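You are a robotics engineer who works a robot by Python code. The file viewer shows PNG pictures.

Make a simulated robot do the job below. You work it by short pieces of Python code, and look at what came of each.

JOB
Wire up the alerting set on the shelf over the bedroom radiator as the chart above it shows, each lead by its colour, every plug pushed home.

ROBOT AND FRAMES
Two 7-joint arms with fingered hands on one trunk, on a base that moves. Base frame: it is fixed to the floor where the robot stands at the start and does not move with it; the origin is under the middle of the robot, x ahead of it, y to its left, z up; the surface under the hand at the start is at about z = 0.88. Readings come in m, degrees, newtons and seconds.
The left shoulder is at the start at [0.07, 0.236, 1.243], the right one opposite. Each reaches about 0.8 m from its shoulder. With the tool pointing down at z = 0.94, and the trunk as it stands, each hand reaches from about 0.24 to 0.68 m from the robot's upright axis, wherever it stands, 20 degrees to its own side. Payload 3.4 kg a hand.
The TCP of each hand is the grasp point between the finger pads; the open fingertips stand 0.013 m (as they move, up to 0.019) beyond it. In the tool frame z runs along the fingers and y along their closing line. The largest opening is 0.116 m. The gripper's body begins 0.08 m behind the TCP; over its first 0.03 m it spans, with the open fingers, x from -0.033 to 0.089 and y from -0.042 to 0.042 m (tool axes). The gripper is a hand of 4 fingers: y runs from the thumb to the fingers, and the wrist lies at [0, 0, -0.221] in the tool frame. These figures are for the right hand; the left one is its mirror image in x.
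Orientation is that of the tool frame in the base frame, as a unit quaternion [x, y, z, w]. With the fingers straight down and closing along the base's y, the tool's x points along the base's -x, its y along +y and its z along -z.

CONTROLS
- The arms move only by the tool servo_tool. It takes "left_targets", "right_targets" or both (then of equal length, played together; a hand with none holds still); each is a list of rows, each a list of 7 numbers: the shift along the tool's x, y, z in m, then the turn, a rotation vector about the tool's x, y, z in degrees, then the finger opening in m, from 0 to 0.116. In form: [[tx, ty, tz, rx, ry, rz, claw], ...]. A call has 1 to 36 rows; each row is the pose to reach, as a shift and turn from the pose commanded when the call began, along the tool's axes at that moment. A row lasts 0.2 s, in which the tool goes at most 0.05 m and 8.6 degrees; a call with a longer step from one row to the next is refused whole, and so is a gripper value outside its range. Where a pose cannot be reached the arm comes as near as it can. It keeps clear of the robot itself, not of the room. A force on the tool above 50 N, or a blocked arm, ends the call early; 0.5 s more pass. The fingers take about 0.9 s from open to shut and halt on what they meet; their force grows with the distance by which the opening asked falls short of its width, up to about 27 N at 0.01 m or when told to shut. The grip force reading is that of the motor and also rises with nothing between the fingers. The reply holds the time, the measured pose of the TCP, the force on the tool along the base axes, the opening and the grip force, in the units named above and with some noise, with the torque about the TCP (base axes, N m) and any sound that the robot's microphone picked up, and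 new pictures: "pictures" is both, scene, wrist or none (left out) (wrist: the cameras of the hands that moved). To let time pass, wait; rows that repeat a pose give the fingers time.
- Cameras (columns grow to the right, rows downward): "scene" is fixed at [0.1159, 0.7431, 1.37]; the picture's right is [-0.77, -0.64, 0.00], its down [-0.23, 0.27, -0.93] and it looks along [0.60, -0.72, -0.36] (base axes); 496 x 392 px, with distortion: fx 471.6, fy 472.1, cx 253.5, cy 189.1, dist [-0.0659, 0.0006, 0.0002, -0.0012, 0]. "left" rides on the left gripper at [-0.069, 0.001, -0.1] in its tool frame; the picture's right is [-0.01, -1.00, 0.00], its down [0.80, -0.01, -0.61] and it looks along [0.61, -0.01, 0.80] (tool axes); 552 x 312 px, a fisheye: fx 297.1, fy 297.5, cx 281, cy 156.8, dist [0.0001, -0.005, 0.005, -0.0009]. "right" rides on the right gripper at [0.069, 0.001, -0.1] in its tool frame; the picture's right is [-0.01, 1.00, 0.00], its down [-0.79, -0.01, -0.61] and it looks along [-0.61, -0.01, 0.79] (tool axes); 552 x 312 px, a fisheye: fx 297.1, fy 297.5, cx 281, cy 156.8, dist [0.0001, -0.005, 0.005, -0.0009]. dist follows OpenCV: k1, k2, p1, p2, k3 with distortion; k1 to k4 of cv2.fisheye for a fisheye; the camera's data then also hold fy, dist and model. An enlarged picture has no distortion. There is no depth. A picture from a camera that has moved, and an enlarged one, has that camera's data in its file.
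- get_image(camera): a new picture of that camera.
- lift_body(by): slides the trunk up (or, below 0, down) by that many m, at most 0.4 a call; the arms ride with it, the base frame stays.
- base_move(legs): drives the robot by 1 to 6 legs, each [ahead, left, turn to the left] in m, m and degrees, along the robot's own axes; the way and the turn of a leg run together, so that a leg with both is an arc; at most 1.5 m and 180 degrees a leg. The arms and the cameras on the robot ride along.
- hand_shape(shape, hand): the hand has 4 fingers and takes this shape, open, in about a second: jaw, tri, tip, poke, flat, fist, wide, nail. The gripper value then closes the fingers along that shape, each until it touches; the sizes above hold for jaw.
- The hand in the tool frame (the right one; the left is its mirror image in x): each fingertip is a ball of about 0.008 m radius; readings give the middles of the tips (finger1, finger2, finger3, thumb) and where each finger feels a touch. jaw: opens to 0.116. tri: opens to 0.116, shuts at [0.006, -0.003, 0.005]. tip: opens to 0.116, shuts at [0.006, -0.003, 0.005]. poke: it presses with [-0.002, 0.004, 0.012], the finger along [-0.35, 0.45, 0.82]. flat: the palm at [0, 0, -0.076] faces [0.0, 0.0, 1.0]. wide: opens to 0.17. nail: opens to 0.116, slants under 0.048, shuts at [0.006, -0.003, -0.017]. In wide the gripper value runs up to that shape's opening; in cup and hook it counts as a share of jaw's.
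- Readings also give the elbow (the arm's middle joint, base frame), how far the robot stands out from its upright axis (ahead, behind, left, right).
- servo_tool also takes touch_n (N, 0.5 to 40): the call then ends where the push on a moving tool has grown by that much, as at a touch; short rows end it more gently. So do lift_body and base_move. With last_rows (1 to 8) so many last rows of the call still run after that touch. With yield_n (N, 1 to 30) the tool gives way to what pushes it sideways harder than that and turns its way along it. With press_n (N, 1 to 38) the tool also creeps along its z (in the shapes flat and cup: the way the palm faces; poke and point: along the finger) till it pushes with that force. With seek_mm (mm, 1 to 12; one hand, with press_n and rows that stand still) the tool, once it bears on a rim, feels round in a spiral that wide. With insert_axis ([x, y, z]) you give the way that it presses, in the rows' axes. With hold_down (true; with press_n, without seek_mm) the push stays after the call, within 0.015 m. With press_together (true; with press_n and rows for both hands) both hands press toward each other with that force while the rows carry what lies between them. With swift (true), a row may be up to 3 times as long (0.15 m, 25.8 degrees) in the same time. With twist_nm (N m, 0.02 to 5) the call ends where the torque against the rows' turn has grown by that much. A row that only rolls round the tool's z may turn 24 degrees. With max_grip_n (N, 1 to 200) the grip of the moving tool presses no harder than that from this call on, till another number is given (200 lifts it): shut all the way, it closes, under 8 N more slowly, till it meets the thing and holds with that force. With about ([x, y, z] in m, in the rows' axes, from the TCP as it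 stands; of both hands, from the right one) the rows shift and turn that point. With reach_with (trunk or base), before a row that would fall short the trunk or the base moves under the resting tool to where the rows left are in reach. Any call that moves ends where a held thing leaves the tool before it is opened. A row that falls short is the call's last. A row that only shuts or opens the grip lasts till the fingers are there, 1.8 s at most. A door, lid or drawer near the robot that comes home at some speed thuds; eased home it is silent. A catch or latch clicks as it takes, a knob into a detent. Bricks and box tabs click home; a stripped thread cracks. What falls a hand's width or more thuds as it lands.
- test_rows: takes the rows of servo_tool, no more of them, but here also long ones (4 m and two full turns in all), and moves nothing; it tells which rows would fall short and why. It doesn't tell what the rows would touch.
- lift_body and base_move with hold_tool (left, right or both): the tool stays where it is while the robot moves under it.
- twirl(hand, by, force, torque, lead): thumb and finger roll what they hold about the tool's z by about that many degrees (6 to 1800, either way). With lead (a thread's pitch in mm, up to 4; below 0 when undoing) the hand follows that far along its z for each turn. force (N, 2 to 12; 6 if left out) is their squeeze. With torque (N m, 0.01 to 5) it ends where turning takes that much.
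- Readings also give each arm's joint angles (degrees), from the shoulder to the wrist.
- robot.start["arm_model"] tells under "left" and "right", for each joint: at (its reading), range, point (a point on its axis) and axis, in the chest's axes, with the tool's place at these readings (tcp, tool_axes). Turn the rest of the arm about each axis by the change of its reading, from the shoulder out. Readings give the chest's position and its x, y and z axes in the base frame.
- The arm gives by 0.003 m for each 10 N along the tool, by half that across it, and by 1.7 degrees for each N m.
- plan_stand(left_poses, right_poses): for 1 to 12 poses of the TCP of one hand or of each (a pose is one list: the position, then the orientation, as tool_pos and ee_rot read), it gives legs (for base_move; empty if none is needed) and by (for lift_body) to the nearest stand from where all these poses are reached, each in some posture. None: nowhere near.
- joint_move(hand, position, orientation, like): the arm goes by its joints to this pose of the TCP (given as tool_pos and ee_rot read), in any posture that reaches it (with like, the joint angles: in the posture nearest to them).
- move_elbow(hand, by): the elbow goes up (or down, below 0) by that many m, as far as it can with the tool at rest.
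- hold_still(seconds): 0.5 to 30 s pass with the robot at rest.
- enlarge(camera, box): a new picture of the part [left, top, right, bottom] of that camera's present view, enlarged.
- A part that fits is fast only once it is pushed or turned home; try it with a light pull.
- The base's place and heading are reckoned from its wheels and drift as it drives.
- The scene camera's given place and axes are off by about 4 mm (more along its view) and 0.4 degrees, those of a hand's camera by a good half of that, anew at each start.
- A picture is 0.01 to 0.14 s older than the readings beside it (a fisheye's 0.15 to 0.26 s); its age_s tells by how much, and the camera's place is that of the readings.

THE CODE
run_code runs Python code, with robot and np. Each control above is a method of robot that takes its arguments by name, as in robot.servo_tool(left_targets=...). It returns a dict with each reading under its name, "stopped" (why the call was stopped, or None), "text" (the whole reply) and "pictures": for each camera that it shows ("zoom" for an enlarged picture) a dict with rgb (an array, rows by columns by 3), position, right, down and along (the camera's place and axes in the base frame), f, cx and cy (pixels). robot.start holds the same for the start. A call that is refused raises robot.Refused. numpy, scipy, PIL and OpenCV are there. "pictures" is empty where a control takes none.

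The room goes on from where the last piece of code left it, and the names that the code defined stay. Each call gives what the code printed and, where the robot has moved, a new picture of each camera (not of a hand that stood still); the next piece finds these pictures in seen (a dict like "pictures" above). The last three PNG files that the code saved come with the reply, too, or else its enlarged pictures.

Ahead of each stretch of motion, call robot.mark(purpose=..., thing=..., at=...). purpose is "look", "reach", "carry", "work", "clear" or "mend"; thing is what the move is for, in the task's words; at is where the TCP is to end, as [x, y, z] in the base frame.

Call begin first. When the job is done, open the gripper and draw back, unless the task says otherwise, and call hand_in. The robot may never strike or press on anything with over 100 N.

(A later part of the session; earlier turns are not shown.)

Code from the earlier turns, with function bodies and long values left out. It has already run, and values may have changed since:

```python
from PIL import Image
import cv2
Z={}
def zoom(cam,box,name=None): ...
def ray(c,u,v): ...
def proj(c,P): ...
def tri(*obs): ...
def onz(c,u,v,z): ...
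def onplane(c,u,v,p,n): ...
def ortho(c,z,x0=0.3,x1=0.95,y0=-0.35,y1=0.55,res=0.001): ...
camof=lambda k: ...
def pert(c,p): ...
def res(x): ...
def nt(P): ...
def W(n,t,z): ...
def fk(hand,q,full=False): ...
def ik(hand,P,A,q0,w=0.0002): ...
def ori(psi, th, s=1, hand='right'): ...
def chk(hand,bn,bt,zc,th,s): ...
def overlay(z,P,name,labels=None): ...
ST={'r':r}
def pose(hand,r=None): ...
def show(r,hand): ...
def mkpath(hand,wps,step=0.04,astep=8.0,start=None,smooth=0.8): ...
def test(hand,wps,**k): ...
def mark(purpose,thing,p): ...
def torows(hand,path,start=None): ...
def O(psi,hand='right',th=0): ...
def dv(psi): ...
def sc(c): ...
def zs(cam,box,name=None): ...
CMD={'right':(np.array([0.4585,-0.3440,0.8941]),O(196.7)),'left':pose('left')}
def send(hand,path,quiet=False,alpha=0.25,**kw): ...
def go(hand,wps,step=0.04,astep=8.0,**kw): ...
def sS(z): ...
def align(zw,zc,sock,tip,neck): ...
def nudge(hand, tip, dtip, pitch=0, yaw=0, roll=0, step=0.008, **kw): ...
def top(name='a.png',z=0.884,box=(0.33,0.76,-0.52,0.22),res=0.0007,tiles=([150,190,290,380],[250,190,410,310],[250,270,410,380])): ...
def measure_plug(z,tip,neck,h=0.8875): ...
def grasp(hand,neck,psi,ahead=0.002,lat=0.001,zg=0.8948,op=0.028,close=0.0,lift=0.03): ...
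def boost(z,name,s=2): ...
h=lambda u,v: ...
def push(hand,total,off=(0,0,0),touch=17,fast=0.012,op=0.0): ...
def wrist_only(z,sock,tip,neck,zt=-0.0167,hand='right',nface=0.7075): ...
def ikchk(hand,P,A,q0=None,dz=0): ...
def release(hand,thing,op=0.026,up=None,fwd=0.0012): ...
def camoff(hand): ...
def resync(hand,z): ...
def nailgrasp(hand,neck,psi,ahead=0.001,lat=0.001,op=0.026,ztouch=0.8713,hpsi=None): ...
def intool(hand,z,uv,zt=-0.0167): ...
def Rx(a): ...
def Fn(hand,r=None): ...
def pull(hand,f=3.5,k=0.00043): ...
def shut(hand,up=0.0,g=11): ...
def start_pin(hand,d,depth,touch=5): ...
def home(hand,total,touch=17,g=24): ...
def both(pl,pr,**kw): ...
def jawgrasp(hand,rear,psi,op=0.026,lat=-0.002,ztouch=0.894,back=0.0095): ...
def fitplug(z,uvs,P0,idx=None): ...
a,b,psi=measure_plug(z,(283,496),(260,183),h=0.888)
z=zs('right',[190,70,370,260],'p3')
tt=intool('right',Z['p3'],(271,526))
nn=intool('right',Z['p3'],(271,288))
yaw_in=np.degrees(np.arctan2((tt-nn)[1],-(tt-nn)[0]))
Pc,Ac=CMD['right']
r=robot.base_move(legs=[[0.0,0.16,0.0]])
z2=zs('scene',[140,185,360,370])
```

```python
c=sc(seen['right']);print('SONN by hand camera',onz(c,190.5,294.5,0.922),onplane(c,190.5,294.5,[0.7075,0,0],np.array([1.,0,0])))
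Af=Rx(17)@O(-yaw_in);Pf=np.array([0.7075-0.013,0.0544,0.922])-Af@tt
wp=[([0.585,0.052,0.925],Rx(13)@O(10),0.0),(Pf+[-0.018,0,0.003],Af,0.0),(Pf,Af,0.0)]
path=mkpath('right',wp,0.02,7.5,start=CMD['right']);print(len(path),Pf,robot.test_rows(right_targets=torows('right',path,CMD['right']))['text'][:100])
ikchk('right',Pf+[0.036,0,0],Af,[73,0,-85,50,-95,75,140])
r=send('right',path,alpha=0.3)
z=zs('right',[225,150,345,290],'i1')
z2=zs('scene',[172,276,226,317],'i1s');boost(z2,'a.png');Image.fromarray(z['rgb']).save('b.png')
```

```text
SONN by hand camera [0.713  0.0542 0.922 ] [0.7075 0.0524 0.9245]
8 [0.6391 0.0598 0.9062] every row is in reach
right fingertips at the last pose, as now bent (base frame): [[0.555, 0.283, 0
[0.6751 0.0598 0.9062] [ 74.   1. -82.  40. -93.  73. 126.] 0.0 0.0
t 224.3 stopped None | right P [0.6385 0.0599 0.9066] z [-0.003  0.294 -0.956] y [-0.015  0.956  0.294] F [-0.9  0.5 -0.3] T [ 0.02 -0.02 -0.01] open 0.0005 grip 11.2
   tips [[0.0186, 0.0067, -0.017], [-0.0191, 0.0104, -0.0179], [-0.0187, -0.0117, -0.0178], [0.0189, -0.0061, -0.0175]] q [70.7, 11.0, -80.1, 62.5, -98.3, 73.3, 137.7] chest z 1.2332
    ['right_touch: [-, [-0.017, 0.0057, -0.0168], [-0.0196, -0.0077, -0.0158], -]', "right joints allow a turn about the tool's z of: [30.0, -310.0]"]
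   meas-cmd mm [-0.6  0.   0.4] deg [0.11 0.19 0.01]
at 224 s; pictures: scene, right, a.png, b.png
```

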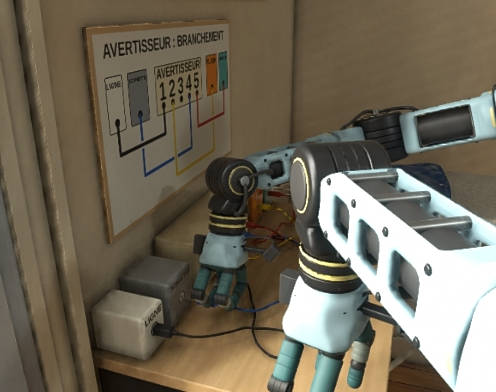

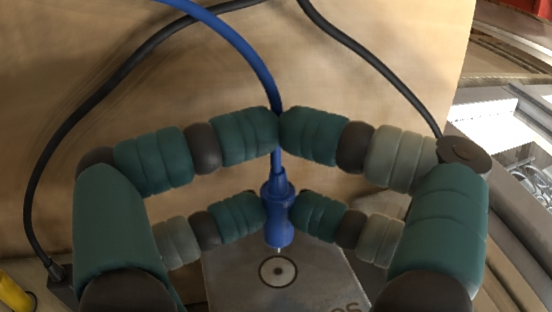

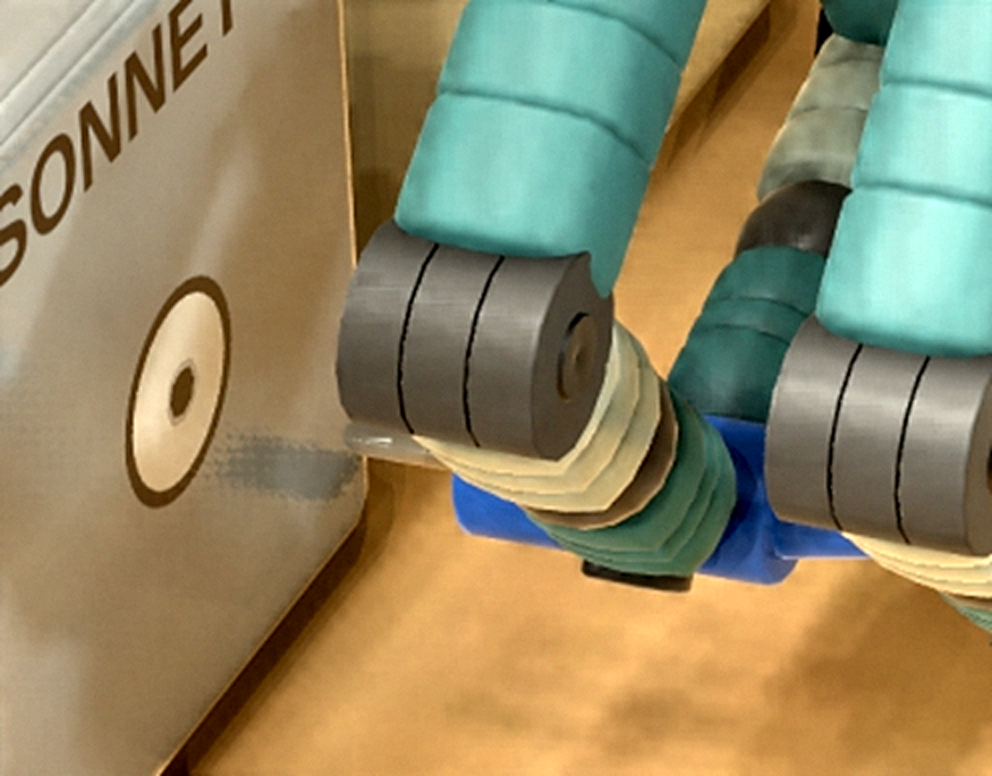

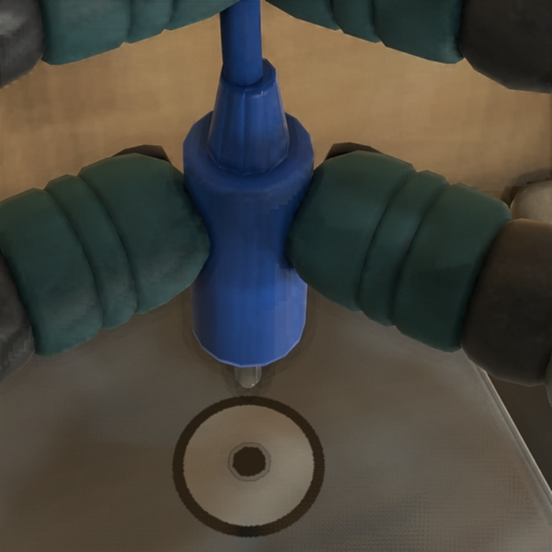

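```python
z=Z['i1'];zc=sS(Z['i1s'])
S_,T_,N_=align(Z['i1'],Z['i1s'],((249,461),h(182,391)),((248,384),h(344,436)),((248,72),h(885,538)))
for uv in((464,530),(765,583)):print(onplane(zc,*h(*uv),[0,T_[1]+0.0035,0],np.array([0,1.,0])))
```

```text
sock [0.7082 0.0515 0.9204] [1.4, 1.4] 
tip [0.6919 0.0517 0.9192] [1.4, 1.4] 
neck [0.6389 0.0517 0.9194] [1.2, 1.2] 
len 0.0529 yaw 0.1 pitch -0.2 sock-tip mm [16.3 -0.2  1.2]
[0.6779 0.0552 0.9129]
[0.6483 0.0552 0.9138]
at 224 s; pictures: none, as the robot has not moved
```

```python
mark('work','blue lead plug into SONNETTE',[0.669,0.0597,0.9075])
dep=start_pin('right',np.array([0.016,-0.0002,0.0011]),0.009,touch=5)
z=zs('right',[240,185,330,295],'i1')
z2=zs('scene',[172,276,226,317],'i1s');boost(z2,'a.png');Image.fromarray(z['rgb']).save('b.png')
```

```text
t 227.3 stopped None | right P [0.6623 0.0605 0.9082] z [ 0.001  0.295 -0.955] y [-0.013  0.955  0.295] F [-3.8 -0.8 -0.2] T [ 0.01 -0.07 -0.08] open 0.0005 grip 10.9
   tips [[0.0186, 0.0067, -0.017], [-0.0191, 0.0104, -0.0179], [-0.0187, -0.0117, -0.0178], [0.0189, -0.0061, -0.0175]] q [72.0, 5.7, -79.2, 50.8, -96.8, 73.6, 131.3] chest z 1.2328
    ['right_touch: [-, [-0.0188, 0.0061, -0.0171], [-0.0189, -0.0074, -0.016], -]', "right joints allow a turn about the tool's z of: [40.0, -300.0]"]
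   meas-cmd mm [-1.5  0.9  0.8] deg [ 0.13 -0.09 -0.16]
advance mm [23.9  0.7  1.6]
at 227 s; pictures: scene, right, a.png, b.png
```

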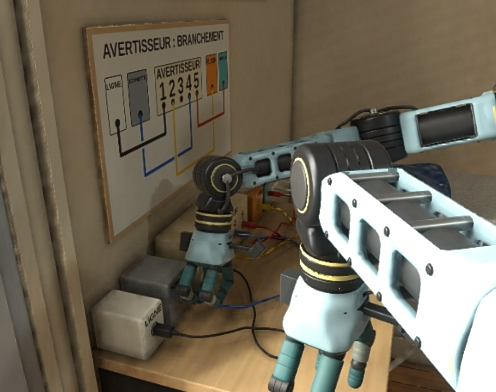

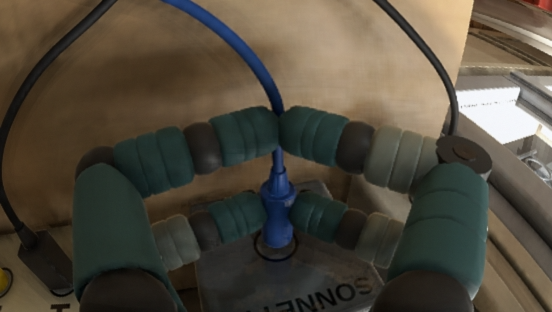

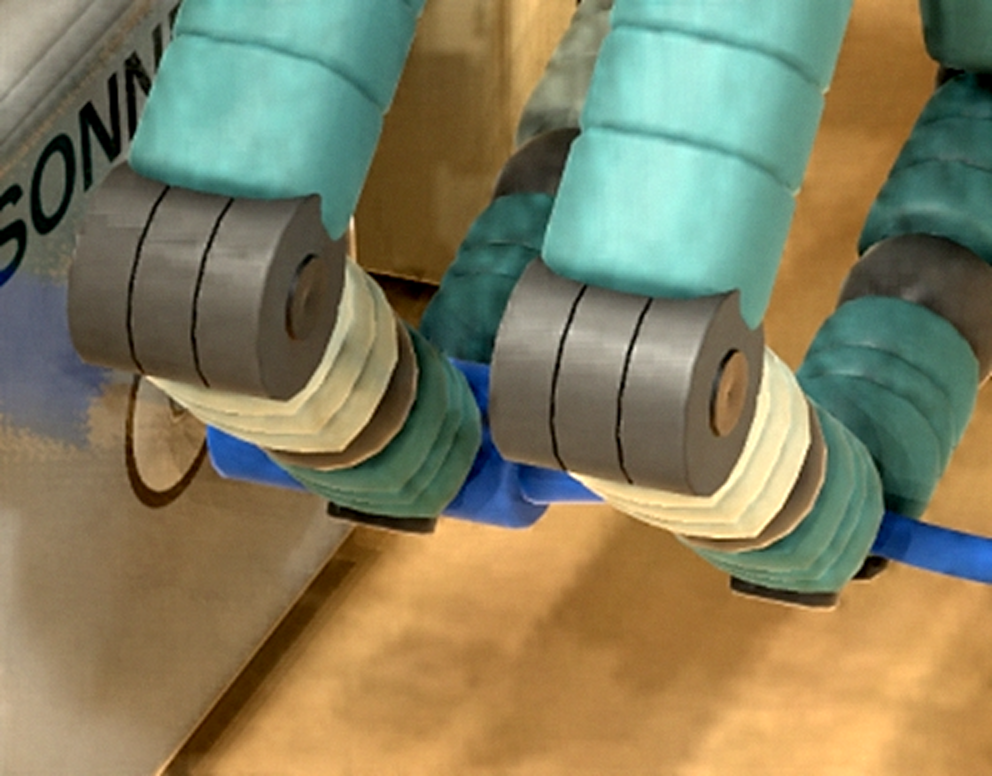

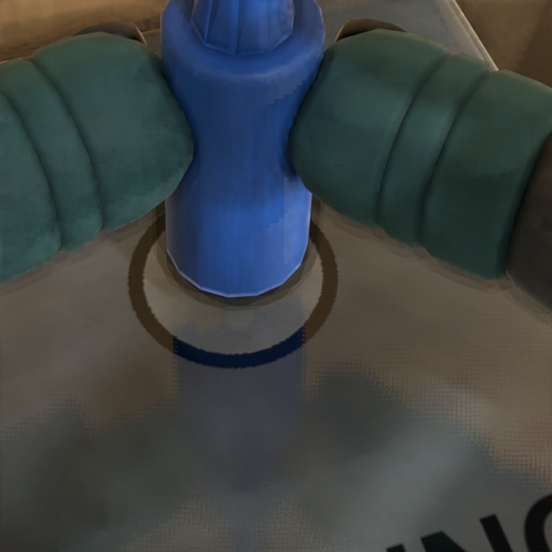

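```python
r=home('right',0.0112,g=18)
z=zs('right',[240,185,330,295],'i1')
if 'snap' in r['text'] or 'click' in r['text']:
    r=pull('right',f=3)
zb=zs('right',[240,185,330,295])
Image.fromarray(np.hstack([z['rgb'],zb['rgb']])).save('b.png')
```

```text
t 229.6 stopped None | right P [0.671  0.0602 0.9077] z [ 0.001  0.295 -0.955] y [-0.015  0.955  0.295] F [-17.2  -3.8  -1.3] T [ 0.04 -0.24 -0.16] open 0.0003 grip 17.4
   tips [[0.0189, 0.0067, -0.0176], [-0.0193, 0.0113, -0.0193], [-0.0187, -0.0117, -0.0178], [0.0188, -0.0051, -0.0174]] q [72.6, 2.7, -78.8, 44.6, -96.2, 73.5, 127.9] chest z 1.2334
    ['right_touch: [-, [-0.0177, 0.0054, -0.0172], [-0.0186, -0.0065, -0.0167], -]', "right joints allow a turn about the tool's z of: [40.0, -300.0]", 'heard: snap']
   meas-cmd mm [-4.1  0.5  0.3] deg [ 0.15 -0.11 -0.03]
advance mm [ 8.7 -0.4 -0.5]
t 230.5 stopped None | right P [0.6689 0.061  0.9077] z [ 0.003  0.293 -0.956] y [-0.015  0.956  0.293] F [ 3.7 -0.8  0.1] T [0.02 0.02 0.  ] open 0.0003 grip 17.8
   tips [[0.0189, 0.0067, -0.0176], [-0.0193, 0.0113, -0.0193], [-0.0187, -0.0117, -0.0178], [0.0189, -0.0049, -0.0173]] q [72.3, 4.9, -79.1, 49.0, -96.7, 73.5, 130.2] chest z 1.2339
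    ['right_touch: [-, [-0.0182, 0.0063, -0.0175], [-0.0186, -0.0069, -0.0179], -]', "right joints allow a turn about the tool's z of: [40.0, -300.0]"]
   meas-cmd mm [2.5 1.3 0.3] deg [-0.   -0.2  -0.06]
back 8.7 mm, moved [-2.   0.8  0. ] F [ 3.6652 -0.785   0.1   ]
at 230 s; pictures: scene, right, b.png
```

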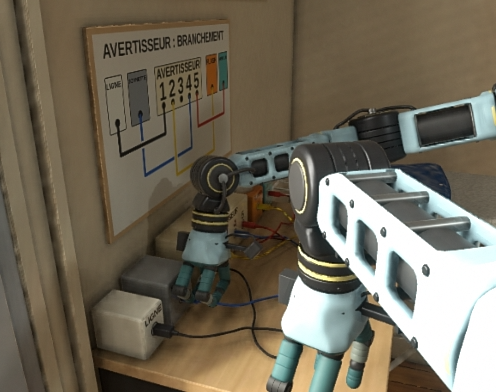

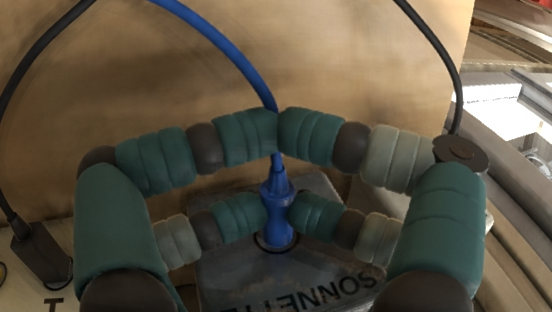

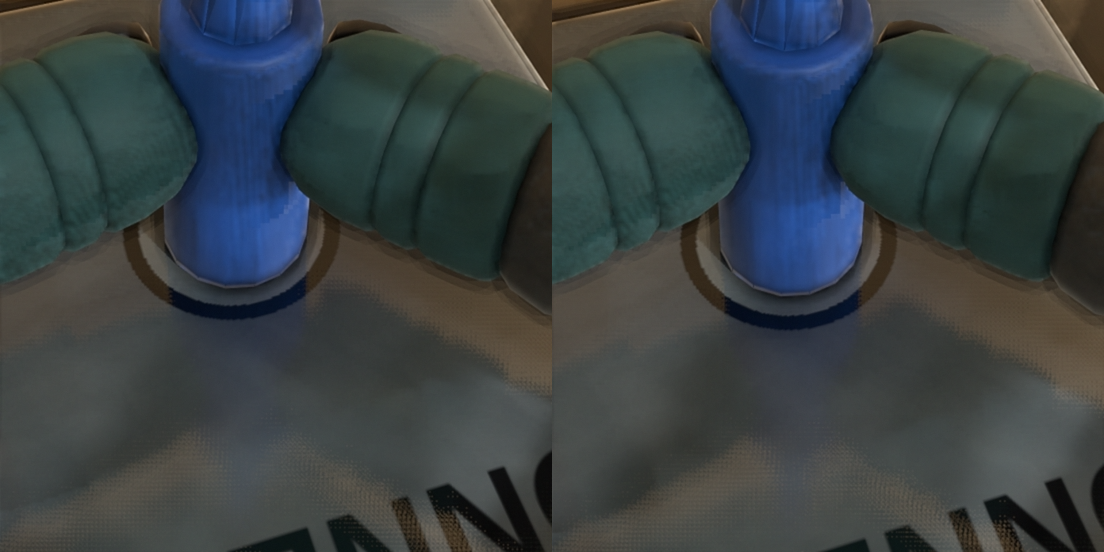

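```python
r=release('right','blue lead plug in SONNETTE',op=0.026,fwd=0.0015);print(r['stopped'],r['right_contact_force'],r['right_opening'])
wp=[([0.61,0.02,1.0],Rx(8)@O(3),0.035),([0.47,-0.15,1.07],O(10),0.08)]
path=mkpath('right',wp,0.035,8,start=CMD['right']);print(len(path),robot.test_rows(right_targets=torows('right',path,CMD['right']))['text'][:100])
mark('clear','blue lead plug in SONNETTE',wp[-1][0])
r=send('right',path,alpha=0.4)
z1=zs('scene',[135,280,215,345]);boost(z1,'a.png')
z2=zs('scene',[195,182,300,280]);boost(z2,'b.png')
z3=zs('right',[0,0,552,312])
Image.fromarray(cv2.resize(np.ascontiguousarray(robot.get_image(camera='right')['pictures']['right']['rgb']),None,fx=2,fy=2,interpolation=cv2.INTER_CUBIC)).save('c.png')
```

```text
None [-0.8, 0.3, 0.4] 0.0263
11 every row is in reach
right fingertips at the last pose, as now bent (base frame): [[0.464, 0.039, 1
t 235.2 stopped None | right P [ 0.4681 -0.1514  1.0712] z [ 0.006 -0.001 -1.   ] y [-0.17   0.985 -0.002] F [0.6 0.1 0.2] T [-0.01  0.01  0.02] open 0.0807 grip 0.1
   tips [[0.0193, 0.0475, 0.0051], [-0.0194, 0.0479, 0.0052], [-0.0183, -0.0482, 0.0051], [0.0188, -0.0481, 0.0052]] q [83.9, 58.2, -71.5, 126.7, -85.1, 102.4, 148.7] chest z 1.2342
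    ["right joints allow a turn about the tool's z of: [20.0, -320.0]"]
   meas-cmd mm [-1.9 -1.4  1.2] deg [-0.03 -0.34 -0.2 ]
at 235 s; pictures: scene, right, a.png, b.png, c.png
```

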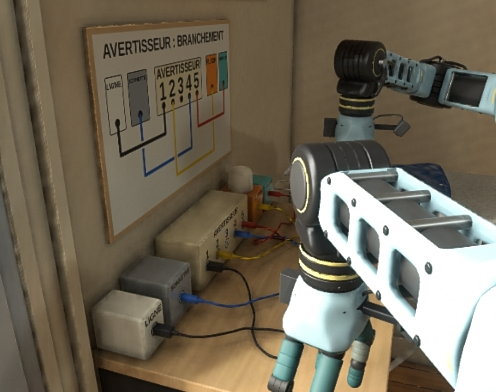

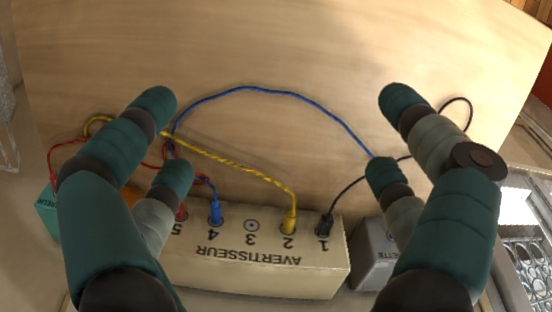

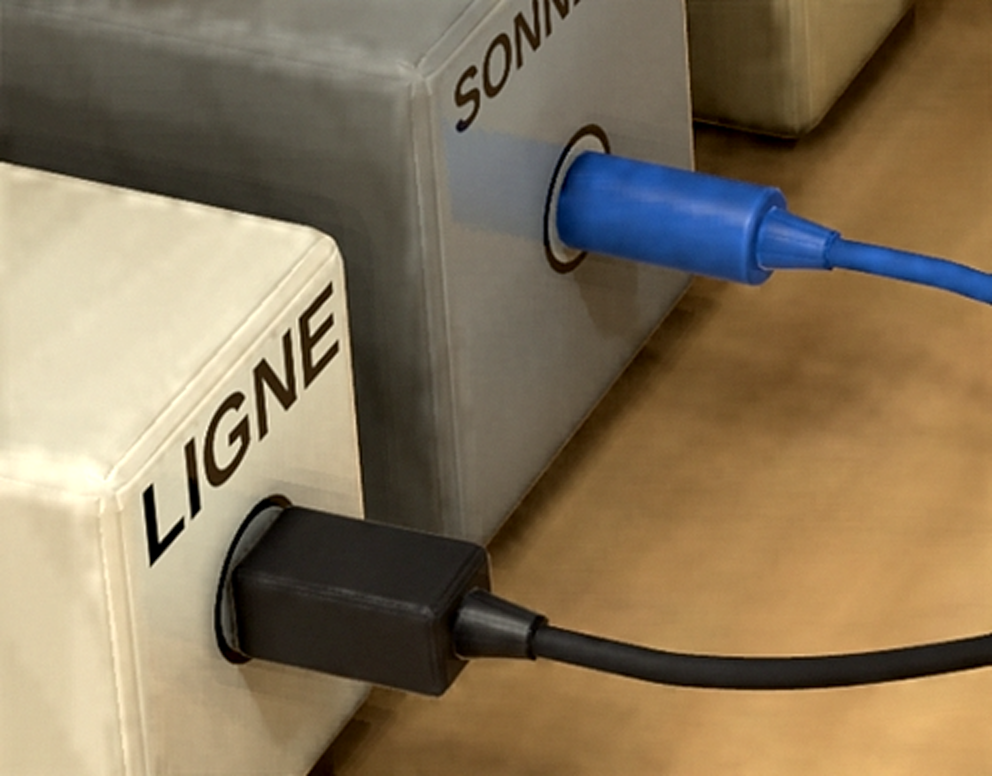

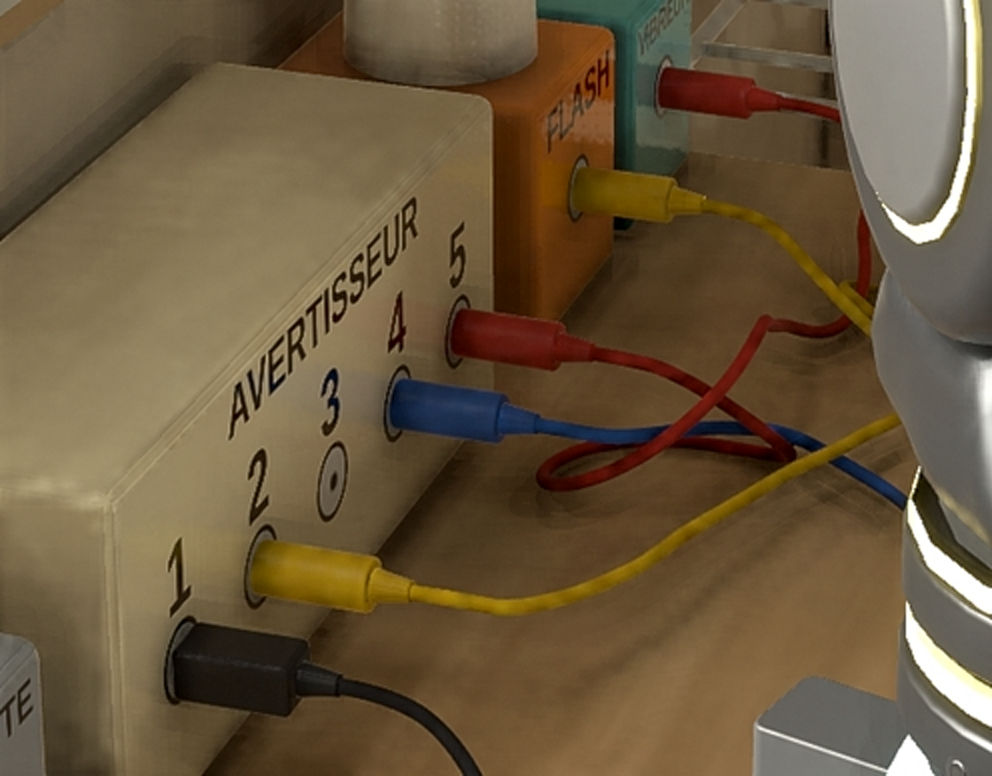

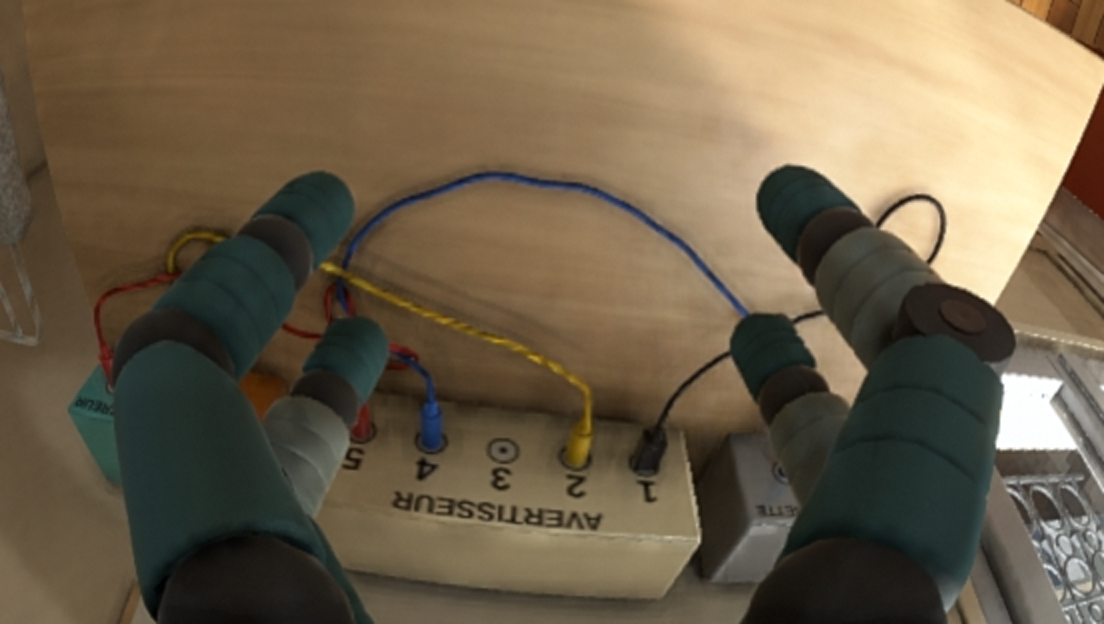

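```python
z=zs('scene',[100,50,240,190]);boost(z,'a.png')
z=zs('scene',[248,183,292,217]);boost(z,'b.png')
z=zs('scene',[200,215,270,275]);boost(z,'c.png')
```

```text
at 235 s; pictures: a.png, b.png, c.png
```

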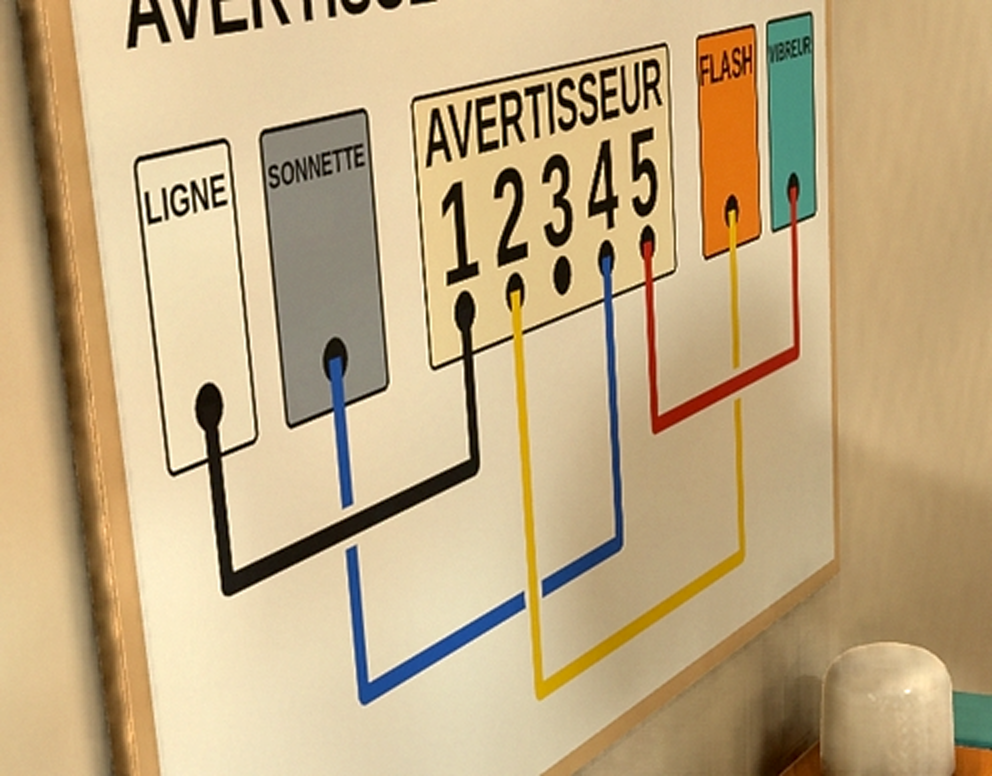

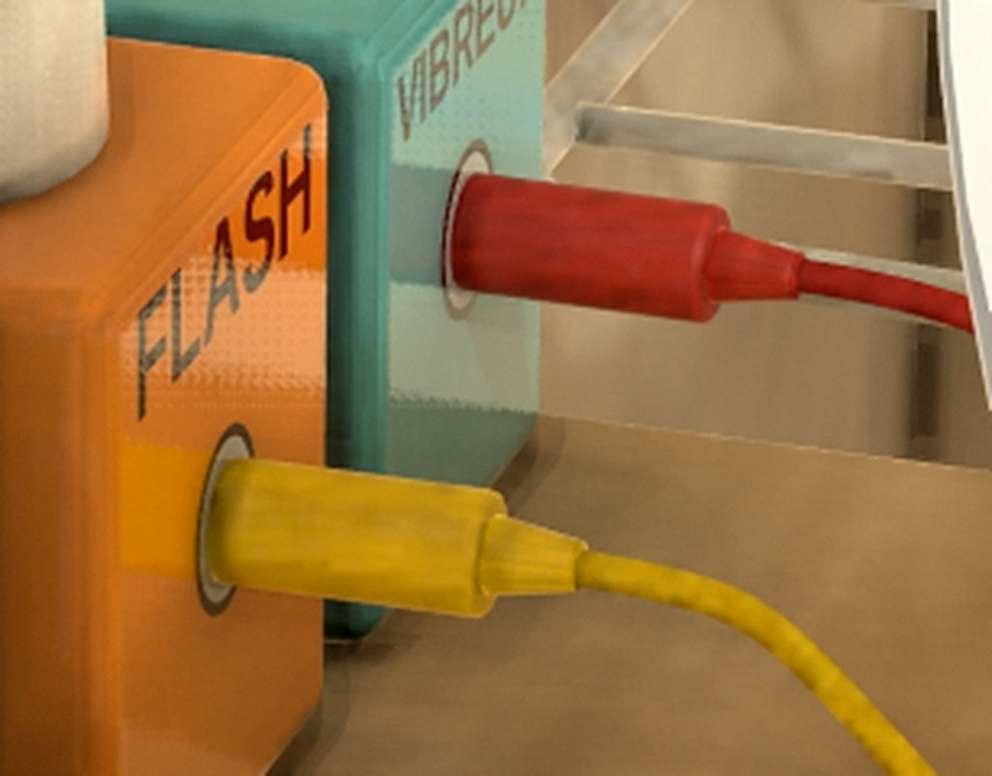

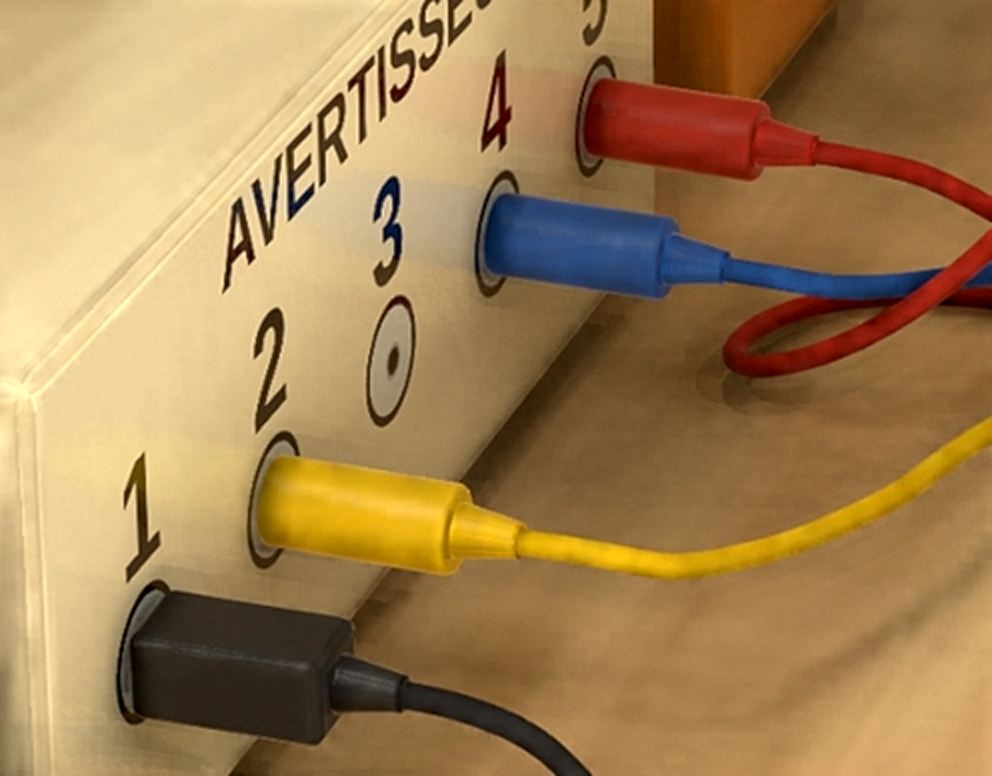

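Request:
hand_in()

```text
Handed in.
```

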